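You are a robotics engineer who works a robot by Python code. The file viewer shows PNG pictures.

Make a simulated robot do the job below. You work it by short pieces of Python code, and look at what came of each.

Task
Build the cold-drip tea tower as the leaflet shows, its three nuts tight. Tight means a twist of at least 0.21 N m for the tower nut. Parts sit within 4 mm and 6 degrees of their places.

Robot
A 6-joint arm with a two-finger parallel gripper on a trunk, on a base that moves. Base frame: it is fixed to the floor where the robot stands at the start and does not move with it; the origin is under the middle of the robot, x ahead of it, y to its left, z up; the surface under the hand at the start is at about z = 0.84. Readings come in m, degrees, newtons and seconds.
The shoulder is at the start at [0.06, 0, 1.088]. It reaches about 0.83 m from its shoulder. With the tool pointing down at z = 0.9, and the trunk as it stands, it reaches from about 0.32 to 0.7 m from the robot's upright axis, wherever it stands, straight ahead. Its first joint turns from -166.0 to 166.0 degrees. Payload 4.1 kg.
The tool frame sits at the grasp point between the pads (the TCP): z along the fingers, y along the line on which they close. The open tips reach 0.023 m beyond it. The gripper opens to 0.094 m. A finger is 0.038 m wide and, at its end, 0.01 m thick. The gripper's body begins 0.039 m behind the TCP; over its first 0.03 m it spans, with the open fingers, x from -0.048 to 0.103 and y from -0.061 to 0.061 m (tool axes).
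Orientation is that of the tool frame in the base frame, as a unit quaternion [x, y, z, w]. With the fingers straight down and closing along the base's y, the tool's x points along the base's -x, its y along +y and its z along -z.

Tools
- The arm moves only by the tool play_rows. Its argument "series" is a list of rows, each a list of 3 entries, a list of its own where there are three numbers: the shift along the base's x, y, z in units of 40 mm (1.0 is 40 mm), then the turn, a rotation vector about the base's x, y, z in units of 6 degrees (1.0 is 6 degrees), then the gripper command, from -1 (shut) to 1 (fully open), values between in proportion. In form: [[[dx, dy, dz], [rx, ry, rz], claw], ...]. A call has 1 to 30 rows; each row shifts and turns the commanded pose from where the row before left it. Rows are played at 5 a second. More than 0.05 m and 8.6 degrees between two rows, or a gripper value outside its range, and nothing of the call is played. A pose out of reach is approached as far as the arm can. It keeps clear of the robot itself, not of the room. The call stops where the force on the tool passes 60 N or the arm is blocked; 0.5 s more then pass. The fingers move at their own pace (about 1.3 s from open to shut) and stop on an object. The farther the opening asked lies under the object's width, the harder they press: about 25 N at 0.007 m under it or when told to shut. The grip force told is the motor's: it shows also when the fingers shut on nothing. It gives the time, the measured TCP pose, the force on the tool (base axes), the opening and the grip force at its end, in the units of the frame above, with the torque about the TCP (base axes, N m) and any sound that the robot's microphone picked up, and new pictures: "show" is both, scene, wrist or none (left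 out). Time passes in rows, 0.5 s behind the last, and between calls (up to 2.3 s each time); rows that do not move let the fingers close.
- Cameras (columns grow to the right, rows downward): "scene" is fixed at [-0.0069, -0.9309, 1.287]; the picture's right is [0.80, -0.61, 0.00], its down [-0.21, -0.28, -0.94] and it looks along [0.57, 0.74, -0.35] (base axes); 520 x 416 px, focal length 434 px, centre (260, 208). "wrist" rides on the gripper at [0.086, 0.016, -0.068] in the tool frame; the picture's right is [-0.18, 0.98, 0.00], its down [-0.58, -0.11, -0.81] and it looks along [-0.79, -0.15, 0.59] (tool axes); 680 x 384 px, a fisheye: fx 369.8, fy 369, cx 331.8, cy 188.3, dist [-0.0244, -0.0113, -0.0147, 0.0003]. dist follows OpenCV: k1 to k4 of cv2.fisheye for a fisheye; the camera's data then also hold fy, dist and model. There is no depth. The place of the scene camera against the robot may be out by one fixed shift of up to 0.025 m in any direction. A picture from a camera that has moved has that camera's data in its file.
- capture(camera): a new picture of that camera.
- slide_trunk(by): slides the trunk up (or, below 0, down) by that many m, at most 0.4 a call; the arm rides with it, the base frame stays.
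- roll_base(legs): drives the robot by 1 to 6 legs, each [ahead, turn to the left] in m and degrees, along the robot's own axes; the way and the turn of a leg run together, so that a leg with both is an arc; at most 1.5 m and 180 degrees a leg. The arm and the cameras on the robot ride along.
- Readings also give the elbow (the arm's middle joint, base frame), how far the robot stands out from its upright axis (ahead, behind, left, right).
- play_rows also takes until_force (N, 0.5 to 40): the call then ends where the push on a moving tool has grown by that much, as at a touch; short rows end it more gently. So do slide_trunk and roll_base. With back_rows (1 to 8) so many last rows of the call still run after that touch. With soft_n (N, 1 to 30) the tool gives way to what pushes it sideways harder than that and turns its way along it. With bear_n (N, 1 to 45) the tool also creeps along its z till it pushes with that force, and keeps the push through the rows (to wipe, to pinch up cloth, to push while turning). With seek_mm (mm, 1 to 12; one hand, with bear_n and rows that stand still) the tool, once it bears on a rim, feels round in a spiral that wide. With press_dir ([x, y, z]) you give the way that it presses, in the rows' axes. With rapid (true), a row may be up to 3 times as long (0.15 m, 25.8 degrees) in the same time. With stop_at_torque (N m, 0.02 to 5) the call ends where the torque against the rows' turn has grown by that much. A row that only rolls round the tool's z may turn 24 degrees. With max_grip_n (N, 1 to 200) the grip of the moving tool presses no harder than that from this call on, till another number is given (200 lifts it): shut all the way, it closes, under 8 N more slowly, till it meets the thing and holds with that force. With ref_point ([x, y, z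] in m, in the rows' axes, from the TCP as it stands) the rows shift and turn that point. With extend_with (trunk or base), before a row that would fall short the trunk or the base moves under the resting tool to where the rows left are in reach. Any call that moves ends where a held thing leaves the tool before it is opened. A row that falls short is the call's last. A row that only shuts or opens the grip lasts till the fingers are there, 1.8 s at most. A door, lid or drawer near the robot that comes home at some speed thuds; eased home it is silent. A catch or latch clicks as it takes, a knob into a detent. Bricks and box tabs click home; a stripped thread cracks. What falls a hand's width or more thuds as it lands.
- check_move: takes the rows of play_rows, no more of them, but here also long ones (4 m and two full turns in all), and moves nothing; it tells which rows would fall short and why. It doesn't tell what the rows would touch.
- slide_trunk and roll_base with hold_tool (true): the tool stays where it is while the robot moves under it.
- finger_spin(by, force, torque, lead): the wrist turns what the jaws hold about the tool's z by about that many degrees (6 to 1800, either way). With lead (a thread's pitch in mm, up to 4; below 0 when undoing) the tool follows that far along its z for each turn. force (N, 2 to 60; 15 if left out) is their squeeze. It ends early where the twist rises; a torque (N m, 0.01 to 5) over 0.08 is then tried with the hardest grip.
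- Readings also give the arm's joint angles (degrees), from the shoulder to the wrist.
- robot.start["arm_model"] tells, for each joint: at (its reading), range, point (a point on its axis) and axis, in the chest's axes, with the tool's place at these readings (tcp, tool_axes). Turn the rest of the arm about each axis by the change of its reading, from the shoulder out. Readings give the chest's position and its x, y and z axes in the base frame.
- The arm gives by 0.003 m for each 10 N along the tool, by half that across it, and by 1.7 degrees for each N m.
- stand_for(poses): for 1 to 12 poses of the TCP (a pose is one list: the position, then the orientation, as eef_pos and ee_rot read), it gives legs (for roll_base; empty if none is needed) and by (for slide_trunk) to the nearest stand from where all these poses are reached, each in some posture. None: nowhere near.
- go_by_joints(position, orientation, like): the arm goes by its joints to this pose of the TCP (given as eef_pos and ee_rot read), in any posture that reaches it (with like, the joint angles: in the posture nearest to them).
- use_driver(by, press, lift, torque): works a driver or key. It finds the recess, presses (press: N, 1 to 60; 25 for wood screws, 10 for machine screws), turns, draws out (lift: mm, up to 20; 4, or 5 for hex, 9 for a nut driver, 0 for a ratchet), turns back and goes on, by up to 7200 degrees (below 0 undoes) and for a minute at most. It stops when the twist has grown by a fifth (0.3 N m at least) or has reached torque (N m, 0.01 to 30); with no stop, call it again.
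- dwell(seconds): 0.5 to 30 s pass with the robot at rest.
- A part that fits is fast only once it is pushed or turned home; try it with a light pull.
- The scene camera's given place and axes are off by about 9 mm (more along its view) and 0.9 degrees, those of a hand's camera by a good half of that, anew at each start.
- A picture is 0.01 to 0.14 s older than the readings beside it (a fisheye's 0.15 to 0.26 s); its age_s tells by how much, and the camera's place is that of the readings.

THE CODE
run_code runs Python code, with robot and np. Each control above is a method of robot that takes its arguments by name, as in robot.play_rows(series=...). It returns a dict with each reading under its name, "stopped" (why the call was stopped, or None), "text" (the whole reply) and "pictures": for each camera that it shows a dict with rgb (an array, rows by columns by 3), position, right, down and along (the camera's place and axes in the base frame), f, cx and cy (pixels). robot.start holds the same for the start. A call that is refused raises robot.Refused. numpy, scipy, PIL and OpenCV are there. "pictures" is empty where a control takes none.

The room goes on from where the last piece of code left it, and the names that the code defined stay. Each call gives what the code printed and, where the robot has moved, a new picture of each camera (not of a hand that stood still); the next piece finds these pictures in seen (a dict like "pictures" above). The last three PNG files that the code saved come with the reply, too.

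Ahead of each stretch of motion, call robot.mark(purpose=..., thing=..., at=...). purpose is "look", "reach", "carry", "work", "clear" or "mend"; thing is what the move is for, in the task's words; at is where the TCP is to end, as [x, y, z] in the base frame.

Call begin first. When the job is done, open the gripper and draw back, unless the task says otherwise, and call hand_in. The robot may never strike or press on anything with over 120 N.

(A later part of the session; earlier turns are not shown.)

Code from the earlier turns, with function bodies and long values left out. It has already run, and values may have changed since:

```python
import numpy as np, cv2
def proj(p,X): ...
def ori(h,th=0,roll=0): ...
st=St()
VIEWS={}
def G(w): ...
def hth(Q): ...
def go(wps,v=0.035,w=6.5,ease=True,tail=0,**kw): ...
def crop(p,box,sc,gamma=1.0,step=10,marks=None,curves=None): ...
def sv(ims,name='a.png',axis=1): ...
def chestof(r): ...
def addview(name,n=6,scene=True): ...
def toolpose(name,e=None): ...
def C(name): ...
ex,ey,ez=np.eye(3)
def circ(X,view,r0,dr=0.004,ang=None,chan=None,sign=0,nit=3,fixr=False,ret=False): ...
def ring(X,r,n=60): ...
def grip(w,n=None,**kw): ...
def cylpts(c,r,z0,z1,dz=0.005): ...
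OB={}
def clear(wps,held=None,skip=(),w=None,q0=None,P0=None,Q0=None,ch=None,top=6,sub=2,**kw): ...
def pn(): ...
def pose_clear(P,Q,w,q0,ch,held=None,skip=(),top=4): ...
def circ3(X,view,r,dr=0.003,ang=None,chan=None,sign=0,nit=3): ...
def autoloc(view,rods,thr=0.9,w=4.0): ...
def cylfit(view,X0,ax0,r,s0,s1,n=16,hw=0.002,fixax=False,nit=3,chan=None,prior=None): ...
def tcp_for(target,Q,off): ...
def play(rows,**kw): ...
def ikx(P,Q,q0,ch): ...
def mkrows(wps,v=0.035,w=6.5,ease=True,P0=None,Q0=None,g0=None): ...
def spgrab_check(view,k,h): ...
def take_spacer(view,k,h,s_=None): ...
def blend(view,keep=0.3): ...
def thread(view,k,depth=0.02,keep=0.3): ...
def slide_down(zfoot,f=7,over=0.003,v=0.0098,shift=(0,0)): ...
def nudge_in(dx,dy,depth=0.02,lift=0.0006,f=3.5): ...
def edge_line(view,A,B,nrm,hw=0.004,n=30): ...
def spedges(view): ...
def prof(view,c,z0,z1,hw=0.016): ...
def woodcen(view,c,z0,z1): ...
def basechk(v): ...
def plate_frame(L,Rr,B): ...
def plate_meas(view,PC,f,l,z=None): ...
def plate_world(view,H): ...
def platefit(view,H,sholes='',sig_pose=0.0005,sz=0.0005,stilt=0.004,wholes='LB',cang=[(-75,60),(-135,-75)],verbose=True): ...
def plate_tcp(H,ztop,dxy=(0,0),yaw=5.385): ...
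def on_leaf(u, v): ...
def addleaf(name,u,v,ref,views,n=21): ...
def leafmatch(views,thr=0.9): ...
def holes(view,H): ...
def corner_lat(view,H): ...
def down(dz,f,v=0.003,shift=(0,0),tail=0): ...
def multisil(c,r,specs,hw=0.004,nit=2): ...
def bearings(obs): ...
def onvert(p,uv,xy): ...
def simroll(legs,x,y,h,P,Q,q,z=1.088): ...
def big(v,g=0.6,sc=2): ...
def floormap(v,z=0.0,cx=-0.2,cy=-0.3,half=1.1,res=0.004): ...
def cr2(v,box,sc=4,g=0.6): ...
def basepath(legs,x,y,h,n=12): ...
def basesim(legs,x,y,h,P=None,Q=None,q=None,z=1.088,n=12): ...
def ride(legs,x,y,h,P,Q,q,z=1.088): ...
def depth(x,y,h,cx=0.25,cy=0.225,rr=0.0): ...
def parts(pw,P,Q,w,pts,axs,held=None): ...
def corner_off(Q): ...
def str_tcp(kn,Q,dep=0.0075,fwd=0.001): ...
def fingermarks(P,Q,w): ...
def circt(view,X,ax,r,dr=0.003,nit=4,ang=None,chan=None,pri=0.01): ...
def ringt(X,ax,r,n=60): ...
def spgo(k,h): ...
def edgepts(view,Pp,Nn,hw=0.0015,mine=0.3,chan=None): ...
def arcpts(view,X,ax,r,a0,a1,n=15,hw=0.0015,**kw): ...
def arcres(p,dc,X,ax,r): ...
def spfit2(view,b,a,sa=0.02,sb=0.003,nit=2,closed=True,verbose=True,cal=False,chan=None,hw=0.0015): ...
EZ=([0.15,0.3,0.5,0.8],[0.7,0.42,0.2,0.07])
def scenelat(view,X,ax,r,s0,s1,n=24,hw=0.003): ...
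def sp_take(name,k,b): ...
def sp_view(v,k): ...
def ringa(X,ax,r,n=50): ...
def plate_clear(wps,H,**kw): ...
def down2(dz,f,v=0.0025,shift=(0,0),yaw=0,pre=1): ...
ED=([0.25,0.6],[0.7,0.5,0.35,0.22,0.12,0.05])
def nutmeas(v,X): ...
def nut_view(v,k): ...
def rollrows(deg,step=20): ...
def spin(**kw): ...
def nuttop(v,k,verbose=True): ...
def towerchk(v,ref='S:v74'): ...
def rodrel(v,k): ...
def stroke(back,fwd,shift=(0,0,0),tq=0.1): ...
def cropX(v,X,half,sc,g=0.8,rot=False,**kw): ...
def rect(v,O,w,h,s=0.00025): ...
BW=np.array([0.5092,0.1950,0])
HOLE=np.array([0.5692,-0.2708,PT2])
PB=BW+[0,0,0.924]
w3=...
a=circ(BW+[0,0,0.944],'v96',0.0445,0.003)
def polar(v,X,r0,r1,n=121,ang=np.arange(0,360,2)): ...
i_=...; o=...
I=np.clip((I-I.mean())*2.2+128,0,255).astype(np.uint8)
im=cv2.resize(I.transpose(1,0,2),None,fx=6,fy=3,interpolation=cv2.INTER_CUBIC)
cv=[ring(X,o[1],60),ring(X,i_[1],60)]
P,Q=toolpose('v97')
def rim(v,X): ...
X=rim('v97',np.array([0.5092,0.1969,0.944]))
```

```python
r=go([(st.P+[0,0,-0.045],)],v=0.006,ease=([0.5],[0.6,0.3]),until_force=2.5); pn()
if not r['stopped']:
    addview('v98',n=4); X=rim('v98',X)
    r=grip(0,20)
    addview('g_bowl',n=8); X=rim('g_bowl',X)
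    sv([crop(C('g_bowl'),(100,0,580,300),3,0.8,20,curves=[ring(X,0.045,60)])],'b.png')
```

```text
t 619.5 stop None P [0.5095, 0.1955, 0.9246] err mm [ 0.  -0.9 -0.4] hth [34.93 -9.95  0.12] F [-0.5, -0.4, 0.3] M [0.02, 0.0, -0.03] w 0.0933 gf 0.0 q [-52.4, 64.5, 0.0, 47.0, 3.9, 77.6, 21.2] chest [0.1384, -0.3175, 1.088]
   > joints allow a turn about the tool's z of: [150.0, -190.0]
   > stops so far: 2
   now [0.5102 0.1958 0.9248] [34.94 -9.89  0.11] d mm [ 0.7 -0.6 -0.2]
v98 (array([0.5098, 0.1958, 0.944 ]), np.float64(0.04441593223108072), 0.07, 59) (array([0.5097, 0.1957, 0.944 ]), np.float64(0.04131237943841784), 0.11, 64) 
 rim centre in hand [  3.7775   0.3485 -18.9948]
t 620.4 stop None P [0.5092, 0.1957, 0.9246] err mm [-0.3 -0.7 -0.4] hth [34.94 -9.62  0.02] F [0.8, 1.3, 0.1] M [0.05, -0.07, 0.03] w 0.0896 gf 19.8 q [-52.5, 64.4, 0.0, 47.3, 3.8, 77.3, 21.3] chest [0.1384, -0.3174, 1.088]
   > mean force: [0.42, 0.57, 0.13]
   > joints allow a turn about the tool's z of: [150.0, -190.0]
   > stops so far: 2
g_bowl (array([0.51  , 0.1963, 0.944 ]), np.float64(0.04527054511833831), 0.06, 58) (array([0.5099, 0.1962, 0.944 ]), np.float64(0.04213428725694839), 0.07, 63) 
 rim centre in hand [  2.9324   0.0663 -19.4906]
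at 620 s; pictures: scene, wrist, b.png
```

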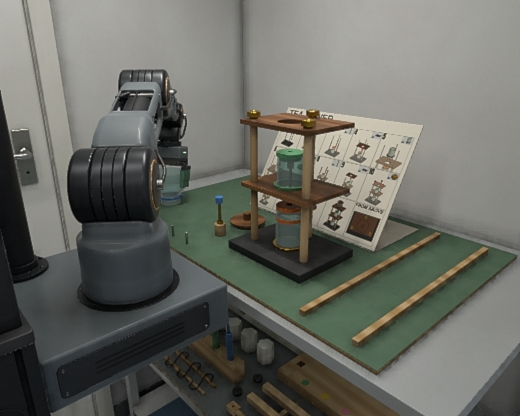

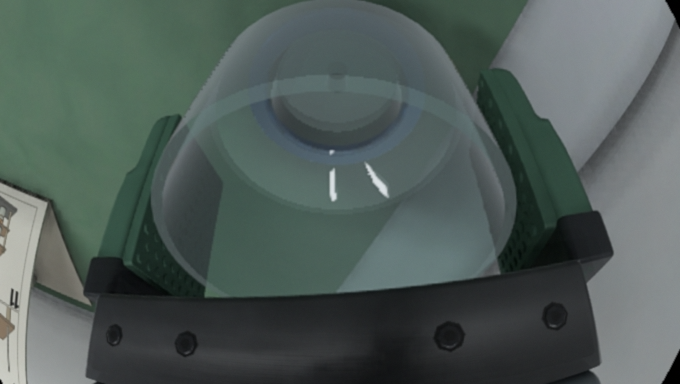

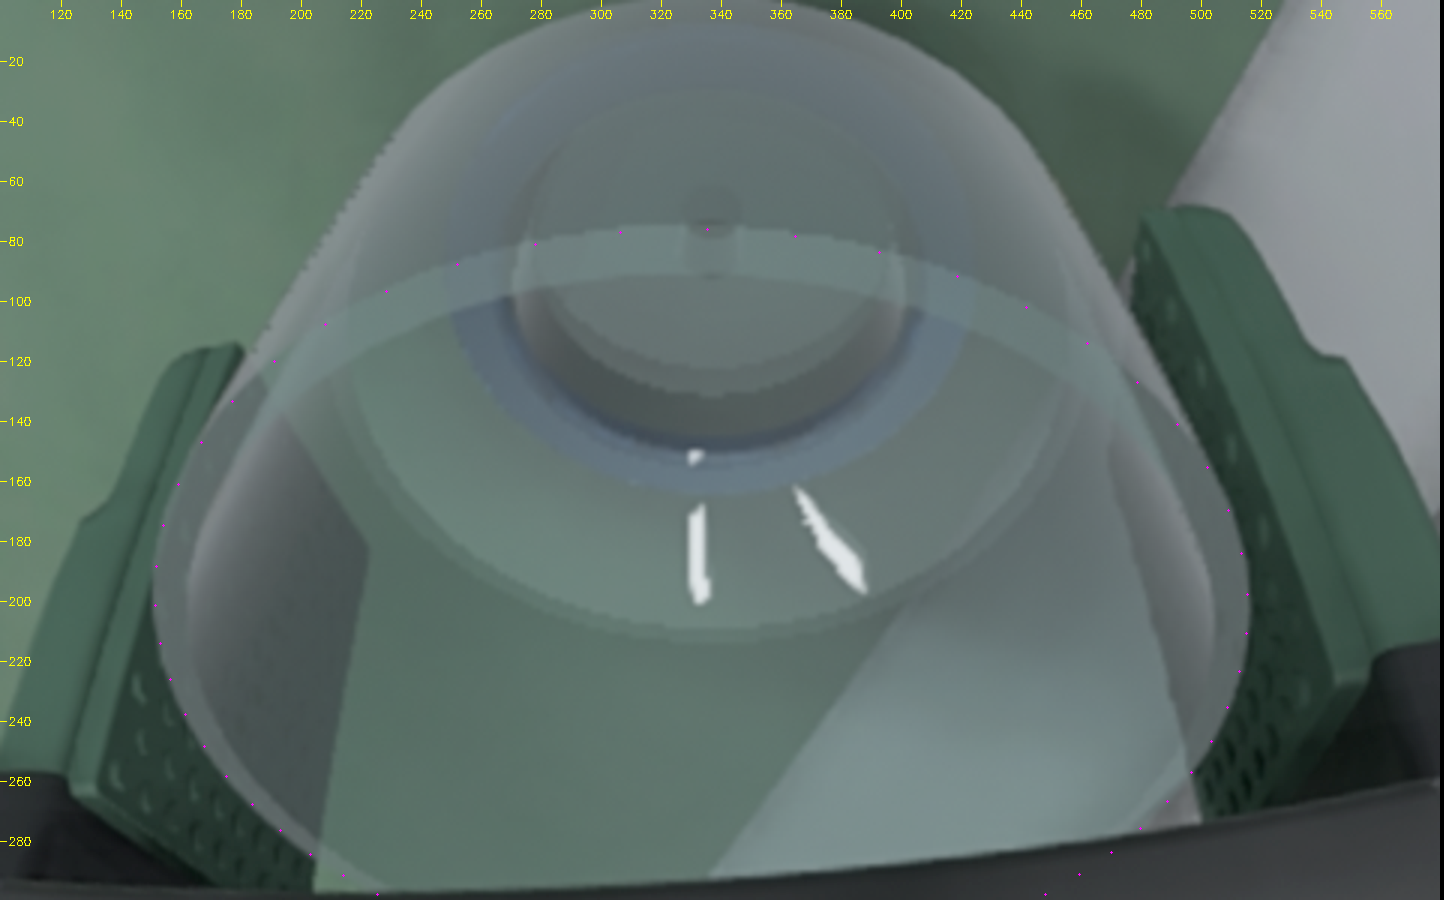

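```python
P,Q=toolpose('g_bowl'); print(P,hth(Q))
HB=Q.inv().apply(np.r_[X[:2],0.848]-P); AXB=Q.inv().apply(ez); print(HB*1000,AXB)
OBbowl=OB.pop('bowl')
QH=ori(-41,-9.7); PH=tcp_for(HOLE+[0,0,0.007],QH,HB); print(PH)
w4=[(st.P+[0,0,0.06],st.Q),(np.array([0.52,0.09,1.16]),ori(15,-9.7)),(np.array([0.545,-0.10,1.265]),ori(-15,-9.7)),(PH+[-0.003,0.02,0.04],ori(-38,-9.7)),(PH+[0,0,0.018],QH),(PH,QH)]
held=(HB+AXB*0.07,AXB,0.045,0.026)
q=clear(w4,v=0.04,w=0.09,ease=ED,top=8,held=held)
q=clear(w4,v=0.04,w=0.09,ease=ED,top=4,held=(HB+AXB*0.022,AXB,0.035,0.022))
```

```text
[0.5096 0.196  0.9243] [34.96 -9.66  0.02]
[-13.1781   0.0263  75.1479] [ 0.1678  0.0004 -0.9858]
[ 0.5689 -0.2706  1.2238]
23 rows; ik err 0 q end [ 1.7  3.5  0.  92.5  6.7 91.  43.9] max dq [6.  6.1 0.  4.8 0.4 4.2 3.2] min [-52.5   3.5   0.   43.8   3.8  77.9  21.3] max [ 1.7 64.8  0.  92.5  6.8 99.8 44.8]
   [('held', 'nutB', 35, 23), ('held', 'rodB', 38, 23), ('held', 'nutL', 42, 23), ('held', 'nutR', 42, 23), ('fing', 'nutR', 42, 23), ('fing', 'nutB', 44, 23), ('fing', 'rodR', 46, 23), ('held', 'rodL', 49, 23)]
23 rows; ik err 0 q end [ 1.7  3.5  0.  92.5  6.7 91.  43.9] max dq [6.  6.1 0.  4.8 0.4 4.2 3.2] min [-52.5   3.5   0.   43.8   3.8  77.9  21.3] max [ 1.7 64.8  0.  92.5  6.8 99.8 44.8]
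   [('held', 'shelf2', 7, 23), ('held', 'nutB', 15, 23), ('held', 'rodB', 25, 23), ('held', 'spB2', 25, 23)]
at 620 s; pictures: none, as the robot has not moved
```

```python
robot.mark(purpose='carry',thing='bowl',at=list(map(float,PH-[0,0,0.027])))
r=go(w4,v=0.036,ease=([0.2,0.45,0.75],ED[1]),tail=2); pn()
def bowl_view(v):
    addview(v,n=8); autoloc(v,[],w=2); P,Q=toolpose(v); b=P+Q.apply(HB); print('bottom',b,'off',np.round((b-HOLE)[:2]*1000,2))
    X=rim(v,b+Q.apply(AXB)*0.096)
    u,w_=np.round(proj(C('S:'+v),b)).astype(int)
    sv([crop(C(v),(220,0,460,200),4,0.7,20,curves=[ring(HOLE,0.0288,60),ring(b+[0,0,0.024],0.035,40)]),crop(C('S:'+v),(u-28,w_-25,u+28,w_+15),12,0.8,10,curves=[ring(b,0.028,30),ring(HOLE,0.0288,30)])],'b.png'); return b
b=bowl_view('v99')
```

```text
t 625.8 stop None P [0.5691, -0.2705, 1.2236] err mm [ 0.2  0.1 -0.2] hth [-41.23  -9.8   -0.01] F [-0.4, -1.0, -2.1] M [0.02, 0.01, -0.01] w 0.0896 gf 19.8 q [1.8, 3.5, 0.0, 92.5, 6.9, 91.1, 44.0] chest [0.1385, -0.3176, 1.088]
   > mean force: [0.3, 0.15, -1.98]
   > joints allow a turn about the tool's z of: [120.0, -210.0]
   > stops so far: 2
   now [ 0.569  -0.2708  1.2233] [-41.21  -9.85   0.  ] d mm [ 0.1 -0.2 -0.5]
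v99 n 8 0 P [ 0.5689 -0.2713  1.2232] [-41.22  -9.84  -0.01] e [-0.1 -0.4  0. ] [-0.02  0.   -0.  ] sd [0.4 0.4 0.4] cost 1.8 vs cmd [-0.  -0.7 -0.6]
   bias [ 0.1  0.2 -0.7]
bottom [ 0.569  -0.2713  1.1469] off [-0.16 -0.54]
v99 (array([ 0.5694, -0.2716,  1.2429]), np.float64(0.045297611890409734), 0.06, 61) (array([ 0.5693, -0.2715,  1.2429]), np.float64(0.04213425219983102), 0.08, 63) 
 rim centre in hand [  2.8515   0.0493 -19.5047]
at 626 s; pictures: scene, wrist, b.png
```

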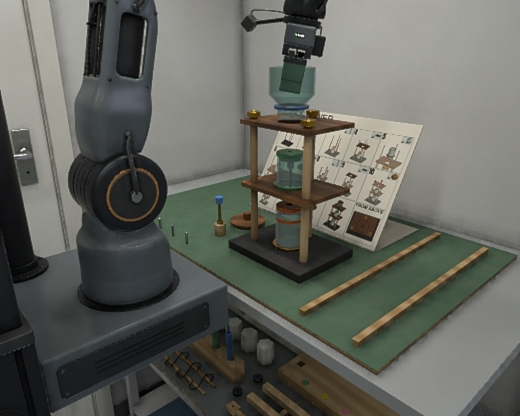

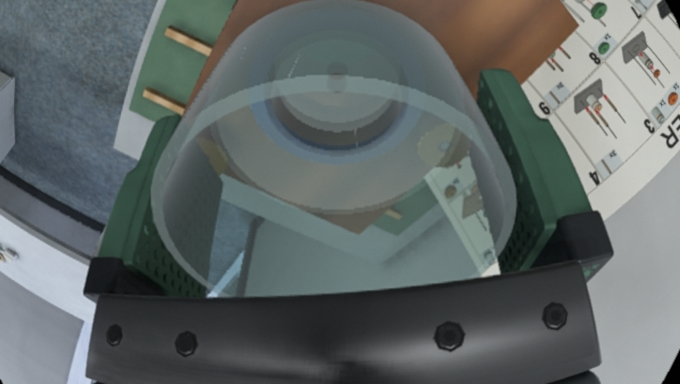

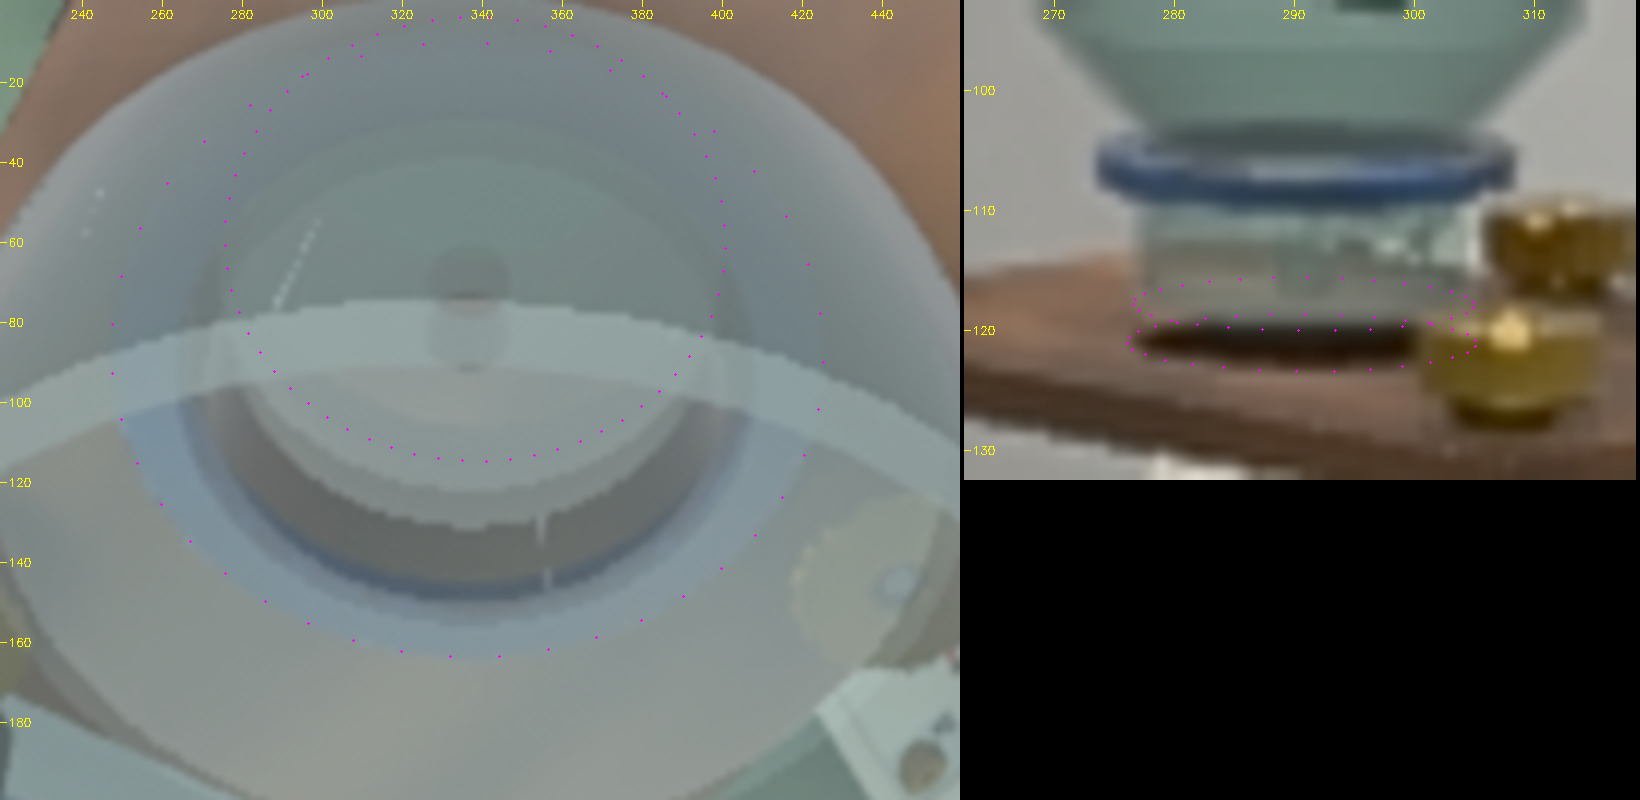

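```python
r=down(0.030,3.5,v=0.003,shift=(-0.0002,0.0004))
b=bowl_view('v100'); towerchk('S:v100')
```

```text
t 628.5 stop stopped in row 10: the force on the tool changed by as much as was asked; the commanded pose now lies on the row's line, as far along as the tool got P [0.5702, -0.2715, 1.198] err mm [ 1.5 -1.3  4.2] hth [-41.23  -9.8   -0.01] F [-0.2, 0.3, -2.7] M [-0.01, 0.01, 0.03] w 0.0896 gf 19.5 q [1.7, 3.8, 0.0, 96.5, 6.9, 86.8, 43.6] chest [0.1385, -0.3176, 1.0879]
   > joints allow a turn about the tool's z of: [120.0, -210.0]
   > stops so far: 2
   > stopped in row 10: the force on the tool changed by as much as was asked; the commanded pose now lies on the row's line, as far along as the tool got
   now [ 0.5699 -0.2705  1.1976] [-41.22  -9.83   0.  ] d mm [ 1.1 -0.3  0. ]
v100 n 7 0 P [ 0.5695 -0.2706  1.1976] [-41.23  -9.86   0.02] e [-0.5 -0.1  0.2] [ 0.03  0.02 -0.  ] sd [0.5 0.3 0.4] cost 1.9 vs cmd [ 0.7 -0.4  0. ]
   bias [ 0.1  0.2 -0.6]
bottom [ 0.5696 -0.2707  1.1213] off [0.37 0.14]
v100 (array([ 0.5699, -0.2709,  1.2173]), np.float64(0.045277142933318575), 0.06, 61) (array([ 0.57  , -0.271 ,  1.2173]), np.float64(0.042250015456645605), 0.11, 63) 
 rim centre in hand [  2.7843   0.0711 -19.5164]
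S:v100 px shifts [[0.17000000178813934, 0.03999999910593033], [-0.07999999821186066, -0.019999999552965164], [-0.05999999865889549, -0.029999999329447746], [-0.12999999523162842, -0.14000000059604645], [-0.05000000074505806, 0.019999999552965164]]
at 628 s; pictures: scene, wrist, b.png
```

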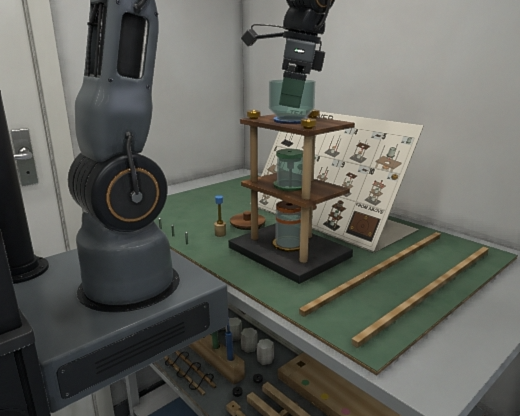

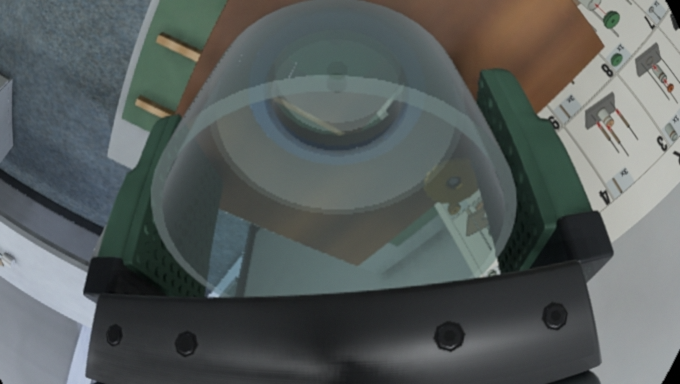

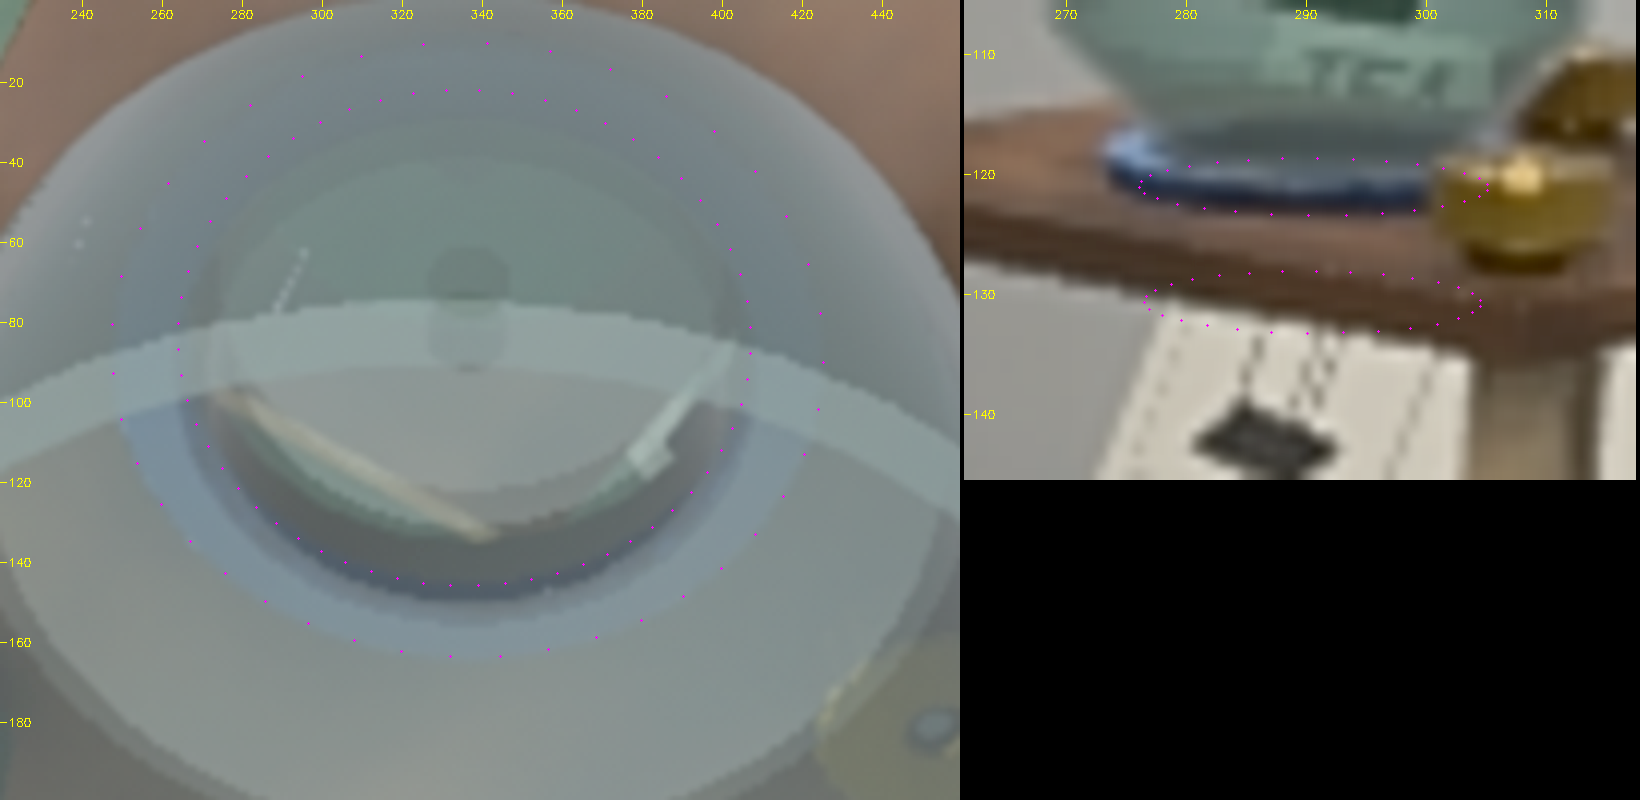

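```python
robot.mark(purpose='clear',thing='bowl',at=list(map(float,st.P+[0,0,0.06])))
rows=[[[0,0,-0.0008/0.04],[0,0,0],-1.0],[[0,0,0],[0,0,0],1.0]]
r=play(rows); pn()
addview('v101',n=4); X=rim('v101',np.array([0.5697,-0.2708,1.2165]))
```

```text
t 629.3 stop None P [0.57, -0.2718, 1.1987] err mm [ 1.3 -1.6  1.9] hth [-41.23  -9.8   -0.01] F [-0.1, -0.5, -0.1] M [-0.01, 0.0, 0.04] w 0.094 gf 0.0 q [1.8, 3.7, 0.0, 96.6, 6.9, 86.8, 43.5] chest [0.1384, -0.3176, 1.088]
   > joints allow a turn about the tool's z of: [120.0, -210.0]
   > stops so far: 2
   now [ 0.5694 -0.2711  1.1979] [-41.22  -9.83   0.01] d mm [ 0.7 -0.9  1.1]
v101 (array([ 0.5707, -0.2723,  1.2165]), np.float64(0.04601355320668278), 0.06, 61) (array([ 0.5707, -0.2723,  1.2165]), np.float64(0.04283403600104454), 0.09, 63) 
 rim centre in hand [  1.6564   0.0871 -18.8185]
at 629 s; pictures: scene, wrist
```

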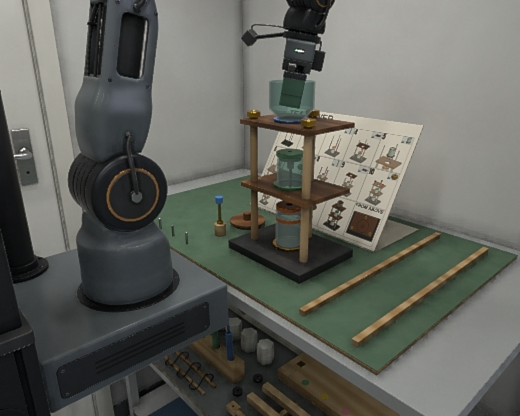

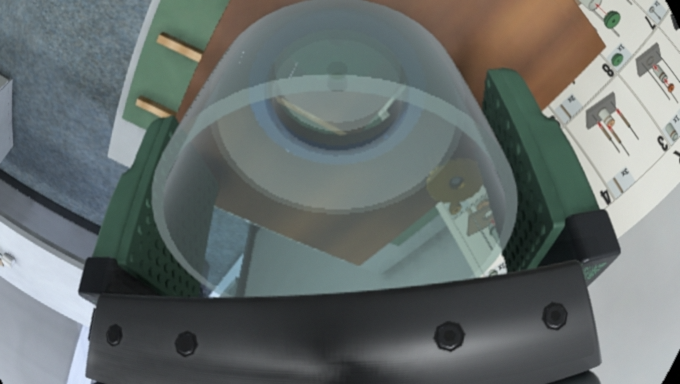

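```python
r=go([(st.P+[0,0,0.058],)],v=0.014,ease=EZ,tail=1); pn()
addview('v102',n=8); autoloc('v102',[],w=2); X=rim('v102',np.array([0.5697,-0.2708,1.2175]))
print(circ3(X,'v102',0.045,0.0012))
print('collar',circ(np.r_[X[:2],1.1455],'v102',0.035,0.002,ang=[(-41-100,-41+100)],chan=(-1,0,1),sign=-1))
towerchk('S:v102')
sv([crop(C('v102'),(200,0,480,220),5,0.8,20,curves=[ring(np.r_[X[:2],1.1215],0.004,16),ring(np.r_[X[:2],1.1315],0.004,16)])],'b.png')
```

```text
t 631.6 stop None P [0.5692, -0.2708, 1.2557] err mm [ 0.5 -0.6  0.9] hth [-41.23  -9.8   -0.01] F [0.0, -0.5, -0.2] M [-0.01, -0.03, 0.03] w 0.094 gf 0.1 q [1.7, 3.7, 0.0, 86.7, 6.9, 96.5, 44.8] chest [0.1383, -0.3177, 1.088]
   > joints allow a turn about the tool's z of: [120.0, -210.0]
   > stops so far: 2
   now [ 0.5688 -0.2706  1.2559] [-41.23  -9.77   0.03] d mm [ 0.  -0.4  1.2]
v102 n 10 0 P [ 0.5687 -0.27    1.2548] [-41.18  -9.81  -0.  ] e [-0.3  0.5 -0.8] [-0.    0.05  0.05] sd [0.4 0.4 0.4] cost 2.9 vs cmd [-0.   0.2  0. ]
   bias [ 0.1  0.2 -0.7]
v102 (array([ 0.5692, -0.2714,  1.2175]), np.float64(0.04508302172456187), 0.12, 79) (array([ 0.5693, -0.2714,  1.2175]), np.float64(0.0419971786088583), 0.19, 88) 
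 rim centre in hand [-7.607  -0.6382 36.5651]
(array([ 0.5691, -0.2713,  1.2177]), 0.12, 79)
collar (array([ 0.5689, -0.2715,  1.1455]), np.float64(0.03498684216516353), 0.17, 67)
S:v102 px shifts [[0.10000000149011612, 0.05000000074505806], [-0.09000000357627869, -0.019999999552965164], [-0.03999999910593033, -0.009999999776482582], [-0.12999999523162842, -0.1599999964237213], [-0.029999999329447746, 0.05999999865889549]]
at 632 s; pictures: scene, wrist, b.png
```

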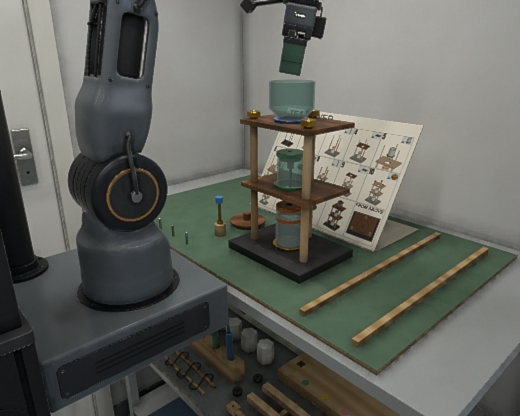

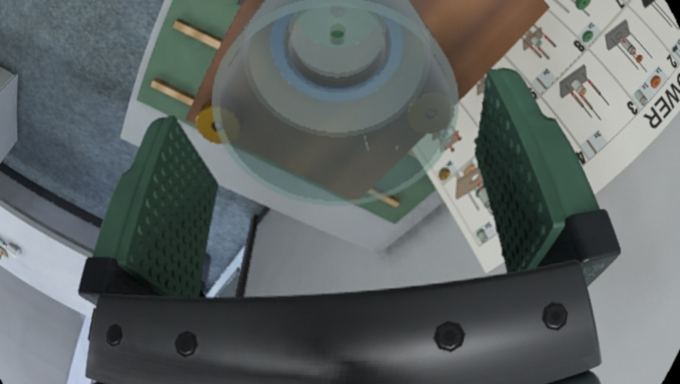

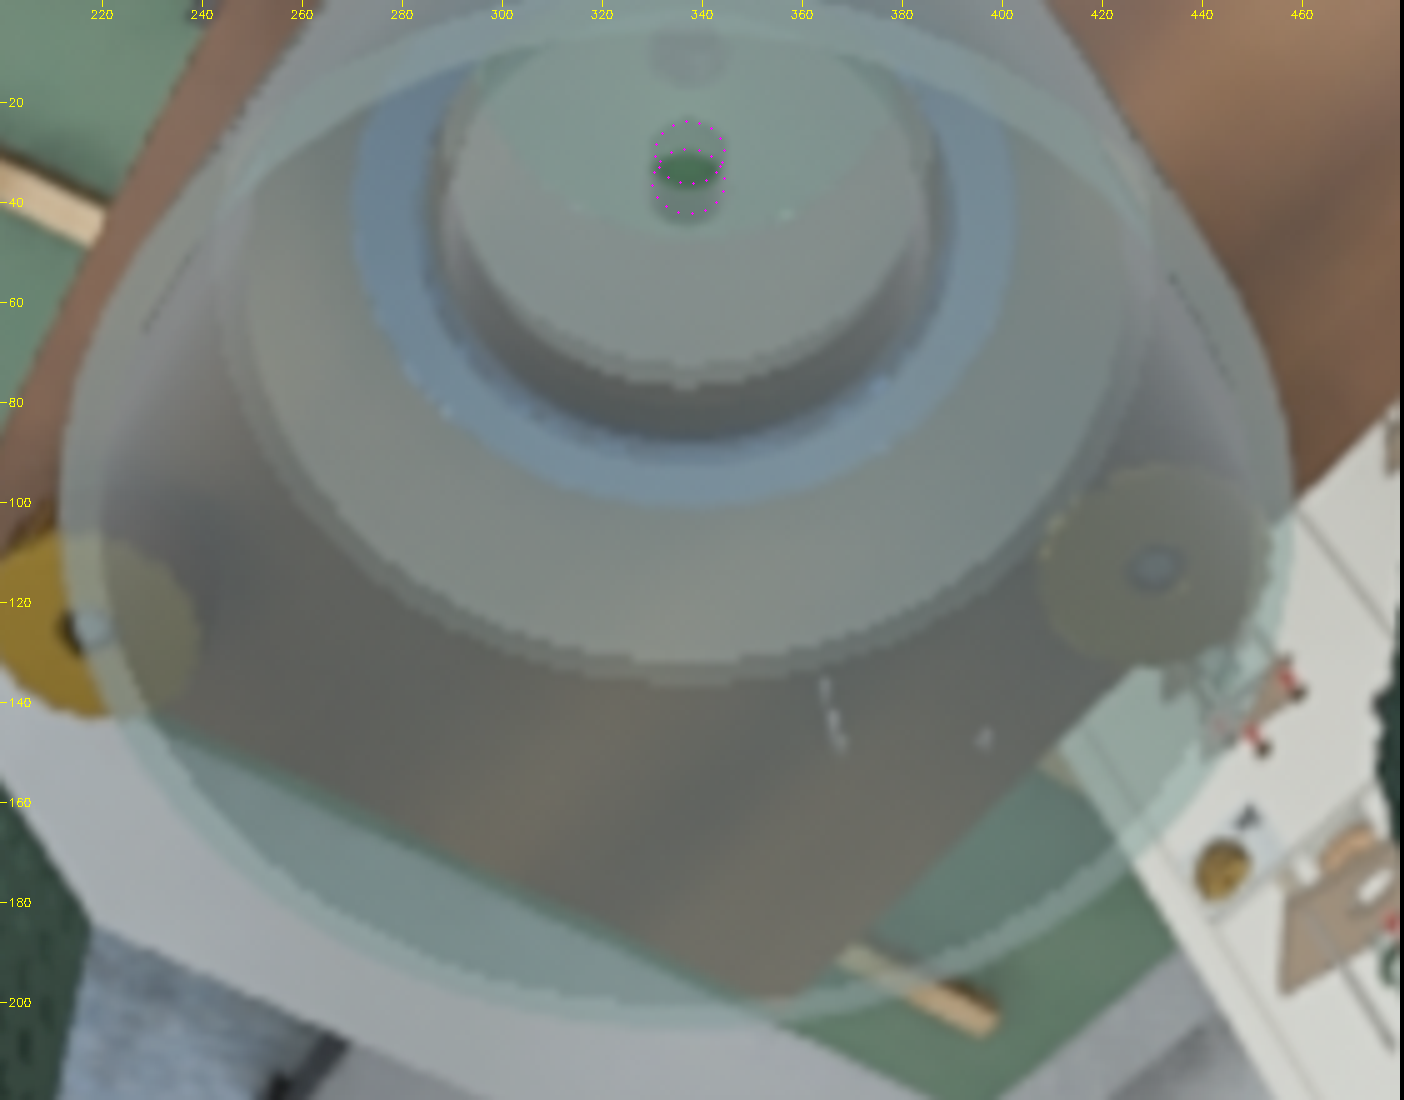

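```python
BWc=np.array([0.5692,-0.2714,0]); RIMZ=1.2176
OB['bowl']=np.r_[cylpts(BWc,0.045,1.166,RIMZ),cylpts(BWc,0.035,1.1405,1.166)]
VW=np.array([0.503,-0.092,0])
res=[]
for v in VIEWS:
    p=C(v); X=VW+[0,0,0.905]; uv=proj(p,X); d=np.linalg.norm(X-p['position'])
    if 20<uv[0]<660 and 10<uv[1]<280 and (X-p['position'])@p['along']>0: res.append((round(float(d),3),v,np.round(uv).tolist()))
print(sorted(res)[:25])
```

```text
[(0.174, 'g_sp6', [138.0, 50.0]), (0.212, 'v12', [180.0, 37.0]), (0.24, 'v4', [652.0, 49.0]), (0.314, 'v37', [381.0, 214.0]), (0.394, 'v65', [609.0, 16.0]), (0.397, 'v36', [371.0, 111.0]), (0.403, 'v73', [367.0, 105.0]), (0.406, 'v78', [125.0, 12.0]), (0.409, 'v35', [369.0, 100.0]), (0.41, 'v77', [125.0, 12.0]), (0.417, 'v0', [491.0, 70.0]), (0.421, 'v34', [368.0, 92.0]), (0.423, 'v72', [365.0, 89.0]), (0.424, 'v71', [364.0, 87.0]), (0.426, 'v33', [366.0, 90.0]), (0.469, 'v82', [223.0, 123.0]), (0.48, 'v81', [225.0, 116.0]), (0.48, 'v81b', [225.0, 116.0])]
at 632 s; pictures: none, as the robot has not moved
```

```python
cv=[ring(VW+[0,0,z],r0,16) for z,r0 in ((0.947,0.009),(0.88,0.014),(0.848,0.014))]
sv([cropX('g_sp6',VW+[0,0,0.915],130,3,rot=True,curves=cv),cropX('v12',VW+[0,0,0.915],110,3,rot=True,curves=cv)],'a.png')
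sv([cropX('v4',VW+[0,0,0.905],90,4,rot=True,curves=cv),cropX('v37',VW+[0,0,0.905],70,5,rot=True,curves=cv),cropX('S:v102',VW+[0,0,0.90],26,14,curves=cv)],'b.png')
```

```text
at 632 s; pictures: a.png, b.png
```

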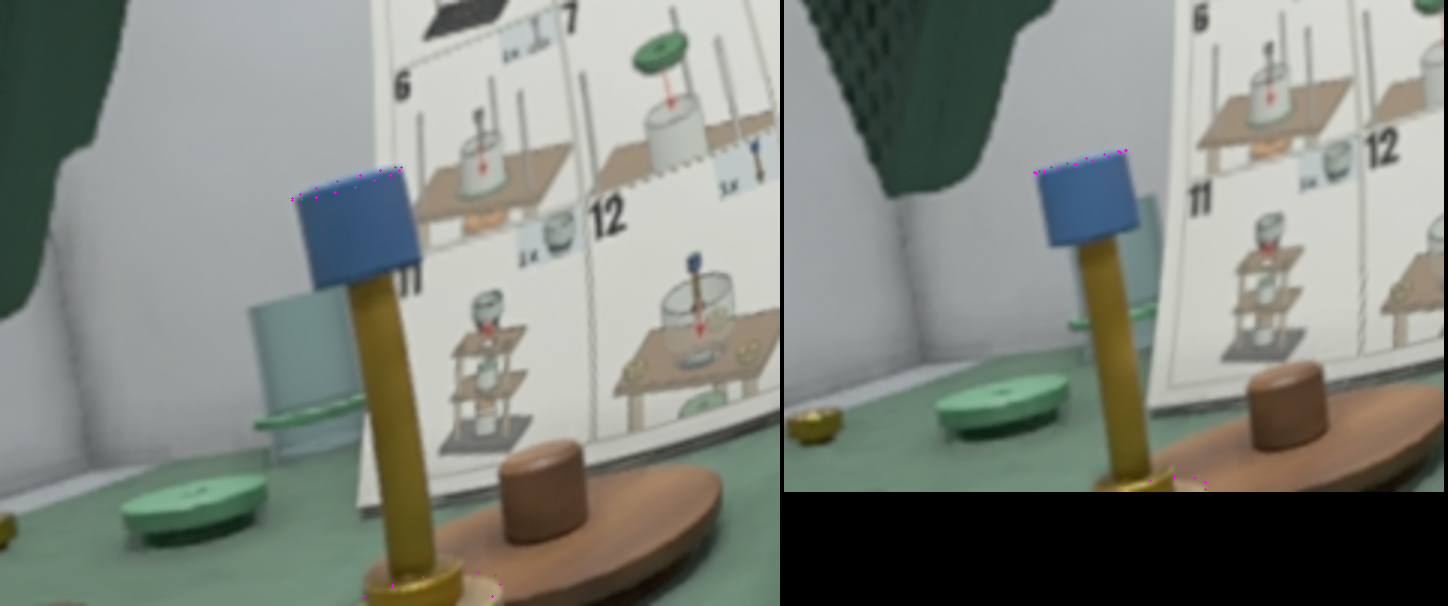

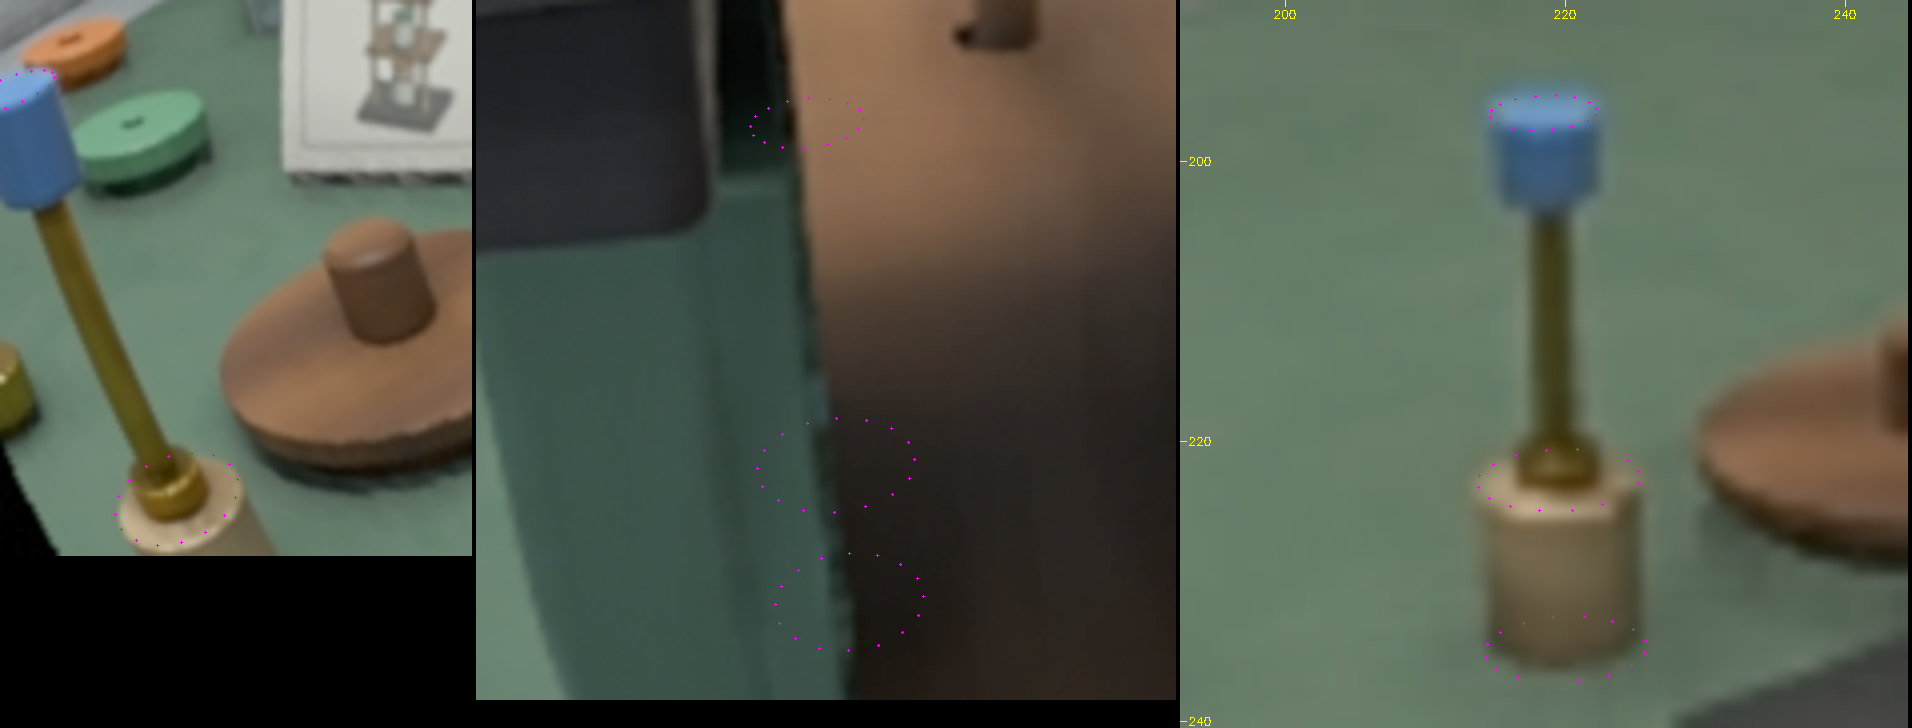

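```python
c,r_=multisil(VW,0.009,[('g_sp6',0.935,0.945,(1,-1)),('v12',0.935,0.945,(1,-1)),('S:v102',0.935,0.945,(1,-1))],hw=0.002,nit=2)
c2,r2=multisil(VW,0.0035,[('g_sp6',0.89,0.928,(1,-1)),('v12',0.895,0.928,(1,-1)),('v4',0.89,0.928,(1,-1)),('S:v102',0.89,0.928,(1,-1))],hw=0.002,nit=2)
ch=chestof(st.r)
for h,th in ((-41,-10),(-20,-10),(0,-10),(15,-10),(30,-10),(45,-10)):
    Q=ori(h,th); P=np.array([0.503,-0.092,0.9395])-Q.apply([0,0,0.0145])
    pose_clear(P,Q,0.036,np.array([-30,20,0,110,0,60,20.]),ch,skip=('valve',))
```

```text
[ 0.5031 -0.0921  0.    ] 0.0088 [('g_sp6', 20, 0.01, -0.09), ('v12', 20, -0.02, 0.15), ('S:v102', 20, -0.18, -0.22)]
[ 0.5032 -0.092   0.    ] 0.0038 [('g_sp6', 20, 0.05, -0.09), ('v12', 20, 0.24, 0.18), ('v4', 20, -0.02, -0.0), ('S:v102', 20, -0.27, -0.16)]
[ 0.505 -0.094  0.954] [-41. -10.] [-26.2  20.8   0.  120.1  14.   43.   61.5] 0.0 wrist [ 0.53 -0.11  1.13] [(9, 'wrist', 'shelf2'), (16, 'fore', 'shelf2'), (17, 'wrist', 'nutL'), (20, 'fore', 'nutL')]
[ 0.505 -0.093  0.954] [-20. -10.] [-27.   22.3   0.  117.8  10.8  46.7  44. ] 0.0 wrist [ 0.53 -0.1   1.13] [(17, 'wrist', 'shelf2'), (24, 'fore', 'shelf2'), (25, 'wrist', 'nutL'), (27, 'fore', 'nutL')]
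[ 0.506 -0.092  0.954] [  0. -10.] [-28.2  23.4   0.  116.    7.2  49.2  28. ] 0.0 wrist [ 0.54 -0.09  1.13] [(27, 'wrist', 'shelf2'), (34, 'fore', 'shelf2'), (34, 'wrist', 'nutL'), (36, 'fore', 'nutL')]
[ 0.505 -0.091  0.954] [ 15. -10.] [-29.3  23.9   0.  115.2   4.2  50.5  16.2] 0.0 wrist [ 0.54 -0.08  1.13] [(34, 'wrist', 'shelf2'), (41, 'fore', 'shelf2'), (41, 'wrist', 'nutL'), (44, 'fore', 'nutL')]
[ 0.505 -0.091  0.954] [ 30. -10.] [-30.5  24.1   0.  114.8   1.2  51.1   4.6] 0.0 wrist [ 0.53 -0.08  1.13] [(41, 'wrist', 'shelf2'), (42, 'body', 'shelf1'), (48, 'fore', 'shelf2'), (48, 'wrist', 'nutL')]
[ 0.505 -0.09   0.954] [ 45. -10.] [-31.7  24.1   0.  114.8  -1.9  51.   -7.1] 0.0 wrist [ 0.53 -0.07  1.13] [(43, 'body', 'shelf1'), (47, 'wrist', 'shelf2'), (48, 'fing', 'wlid'), (54, 'fore', 'shelf2')]
at 632 s; pictures: none, as the robot has not moved
```

```python
VW=np.array([0.5031,-0.0920,0]); QV=ori(30,-10); PV=VW+[0,0,0.9395]-QV.apply([0,0,0.0145])
w5=[(np.array([0.553,-0.19,1.262]),ori(-22,-10),G(0.075)),(np.array([0.522,-0.095,1.215]),ori(5,-10),G(0.055)),(np.array([0.508,-0.08,1.10]),ori(27,-10),G(0.04)),(PV+[0,0,0.06],QV,G(0.036)),(PV+[0,0,0.026],QV,G(0.036))]
q=clear(w5,v=0.04,ease=ED,top=8)
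```

```text
19 rows; ik err 0 q end [-30.5  21.    0.  114.    1.1  55.    4.7] max dq [4.4 2.  0.  4.9 0.9 6.4 5.3] min [-31.3   3.7   0.   84.2   1.1  55.    4.7] max [  1.6  21.    0.  114.    6.8  98.5  44.6]
   [('fing', 'valve', 11, 19), ('fing', 'bowl', 12, 0), ('wrist', 'shelf2', 41, 19), ('body', 'shelf1', 45, 19), ('body', 'shelf2', 48, 14), ('wrist', 'nutL', 48, 19), ('fing', 'shelf1', 51, 15), ('fing', 'shelf2', 54, 10)]
at 632 s; pictures: none, as the robot has not moved
```

```python
robot.mark(purpose='reach',thing='valve',at=list(map(float,PV)))
r=go(w5,v=0.04,ease=ED,tail=2); pn()
addview('v103',n=8); autoloc('v103',[],w=2); P,Q=toolpose('v103')
a=circ(VW+[0,0,0.947],'v103',0.0088,0.003); print(a,Q.inv().apply(a[0]-P)*1000)
WL=np.array([0.5944,-0.078,0])
sv([crop(C('v103'),(240,0,440,170),6,0.8,20,curves=[ring(a[0],a[1],30),ring(VW+[0,0,0.879],0.014,30)])],'b.png')
```

```text
t 636.1 stop None P [0.506, -0.0904, 0.9812] err mm [0.7 0.3 1.4] hth [29.79 -9.91 -0.21] F [0.2, -0.3, 0.8] M [-0.02, 0.0, 0.0] w 0.0357 gf 0.0 q [-30.5, 20.9, 0.0, 113.9, 0.9, 55.0, 5.2] chest [0.1384, -0.3176, 1.088]
   > mean force: [0.13, 0.04, -0.08]
   > joints allow a turn about the tool's z of: [160.0, -170.0]
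   > stops so far: 2
   now [ 0.5064 -0.0905  0.9804] [29.72 -9.86 -0.23] d mm [1.1 0.3 0.6]
v103 n 4 0 P [ 0.5065 -0.0904  0.9798] [29.71 -9.87 -0.17] e [ 0.1  0.  -0.5] [ 0.04  0.04 -0.01] sd [0.5 0.4 0.4] cost 1.2 vs cmd [ 1.2  0.3 -0. ]
   bias [ 0.1  0.2 -0.7]
(array([ 0.5032, -0.092 ,  0.947 ]), np.float64(0.008861806567015596), 0.15, 90) [-2.0513  0.3366 32.8973]
at 636 s; pictures: scene, wrist, b.png
```

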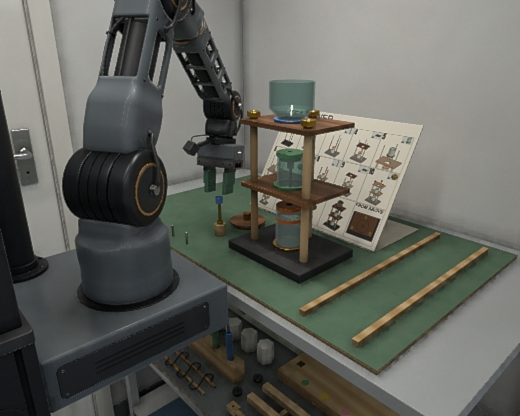

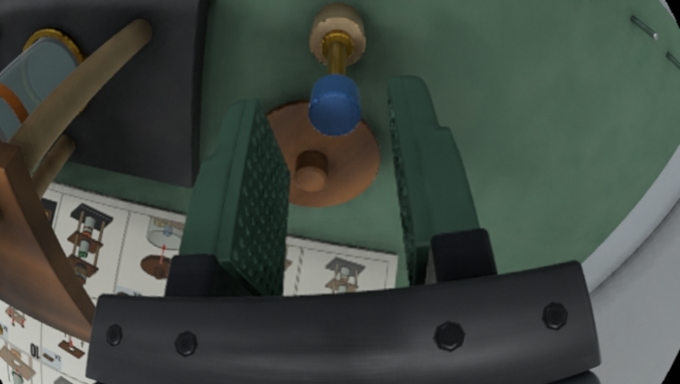

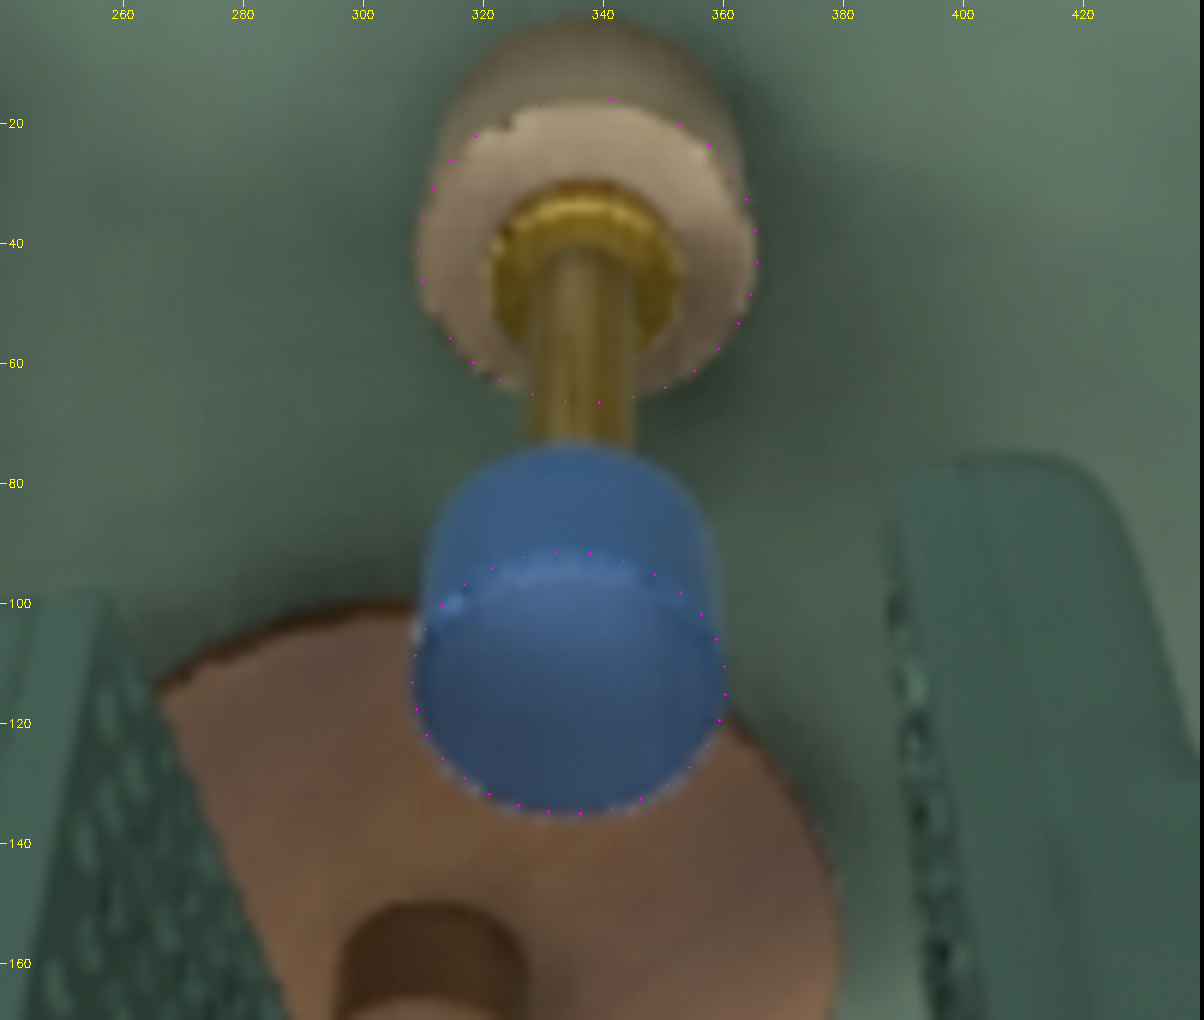

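```python
r=go([(st.P+[-0.0008,-0.0001,-0.027],)],v=0.008,ease=([0.5],[0.6,0.3]),until_force=4); pn()
if not r['stopped']:
    r=grip(0,20)
    addview('g_valve',n=8); autoloc('g_valve',[],w=0); P,Q=toolpose('g_valve')
    a=circ(VW+[0,0,0.947],'g_valve',0.0088,0.002); print(a,Q.inv().apply(a[0]-P)*1000)
    print(cylfit('g_valve',VW,ez,0.0038,0.895,0.925,fixax=True))
    sv([crop(C('g_valve'),(240,0,440,200),5,0.8,20,curves=[ring(a[0],a[1],30),ring(VW+[0,0,0.879],0.014,30)])],'b.png')
```

```text
t 637.7 stop None P [0.504, -0.0904, 0.9551] err mm [-0.5  0.4  2.3] hth [29.79 -9.91 -0.21] F [0.2, 0.0, 0.7] M [0.02, 0.01, 0.0] w 0.0357 gf 0.0 q [-30.7, 23.9, 0.0, 115.0, 1.0, 51.0, 5.2] chest [0.1384, -0.3175, 1.088]
   > joints allow a turn about the tool's z of: [160.0, -170.0]
   > stops so far: 2
   now [ 0.5042 -0.0903  0.9541] [29.76 -9.91 -0.22] d mm [-0.3  0.6  1.3]
t 639.0 stop None P [0.5039, -0.0901, 0.9549] err mm [-0.6  0.7  2.1] hth [29.8  -9.83 -0.35] F [-0.3, 0.0, -0.1] M [-0.01, -0.01, -0.04] w 0.0169 gf 17.2 q [-30.7, 24.0, 0.0, 114.9, 1.0, 51.0, 5.2] chest [0.1384, -0.3176, 1.088]
   > mean force: [0.22, 0.03, 0.44]
   > joints allow a turn about the tool's z of: [160.0, -170.0]
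   > stops so far: 2
g_valve n 3 0 P [ 0.5042 -0.0899  0.9531] [29.76 -9.9  -0.26] e [-0.2  0.1 -0.6] [ 0.02  0.04 -0.  ] sd [0.5 0.4 0.4] cost 1.6 vs cmd [-0.2  0.9  0.3]
(array([ 0.5028, -0.0912,  0.947 ]), np.float64(0.008496487397598595), 0.27, 89) [ 0.83   -0.3449  6.3393]
(array([ 0.4951, -0.0943,  0.    ]), array([0., 0., 1.]), 0.272, 32)
at 639 s; pictures: scene, wrist, b.png
```

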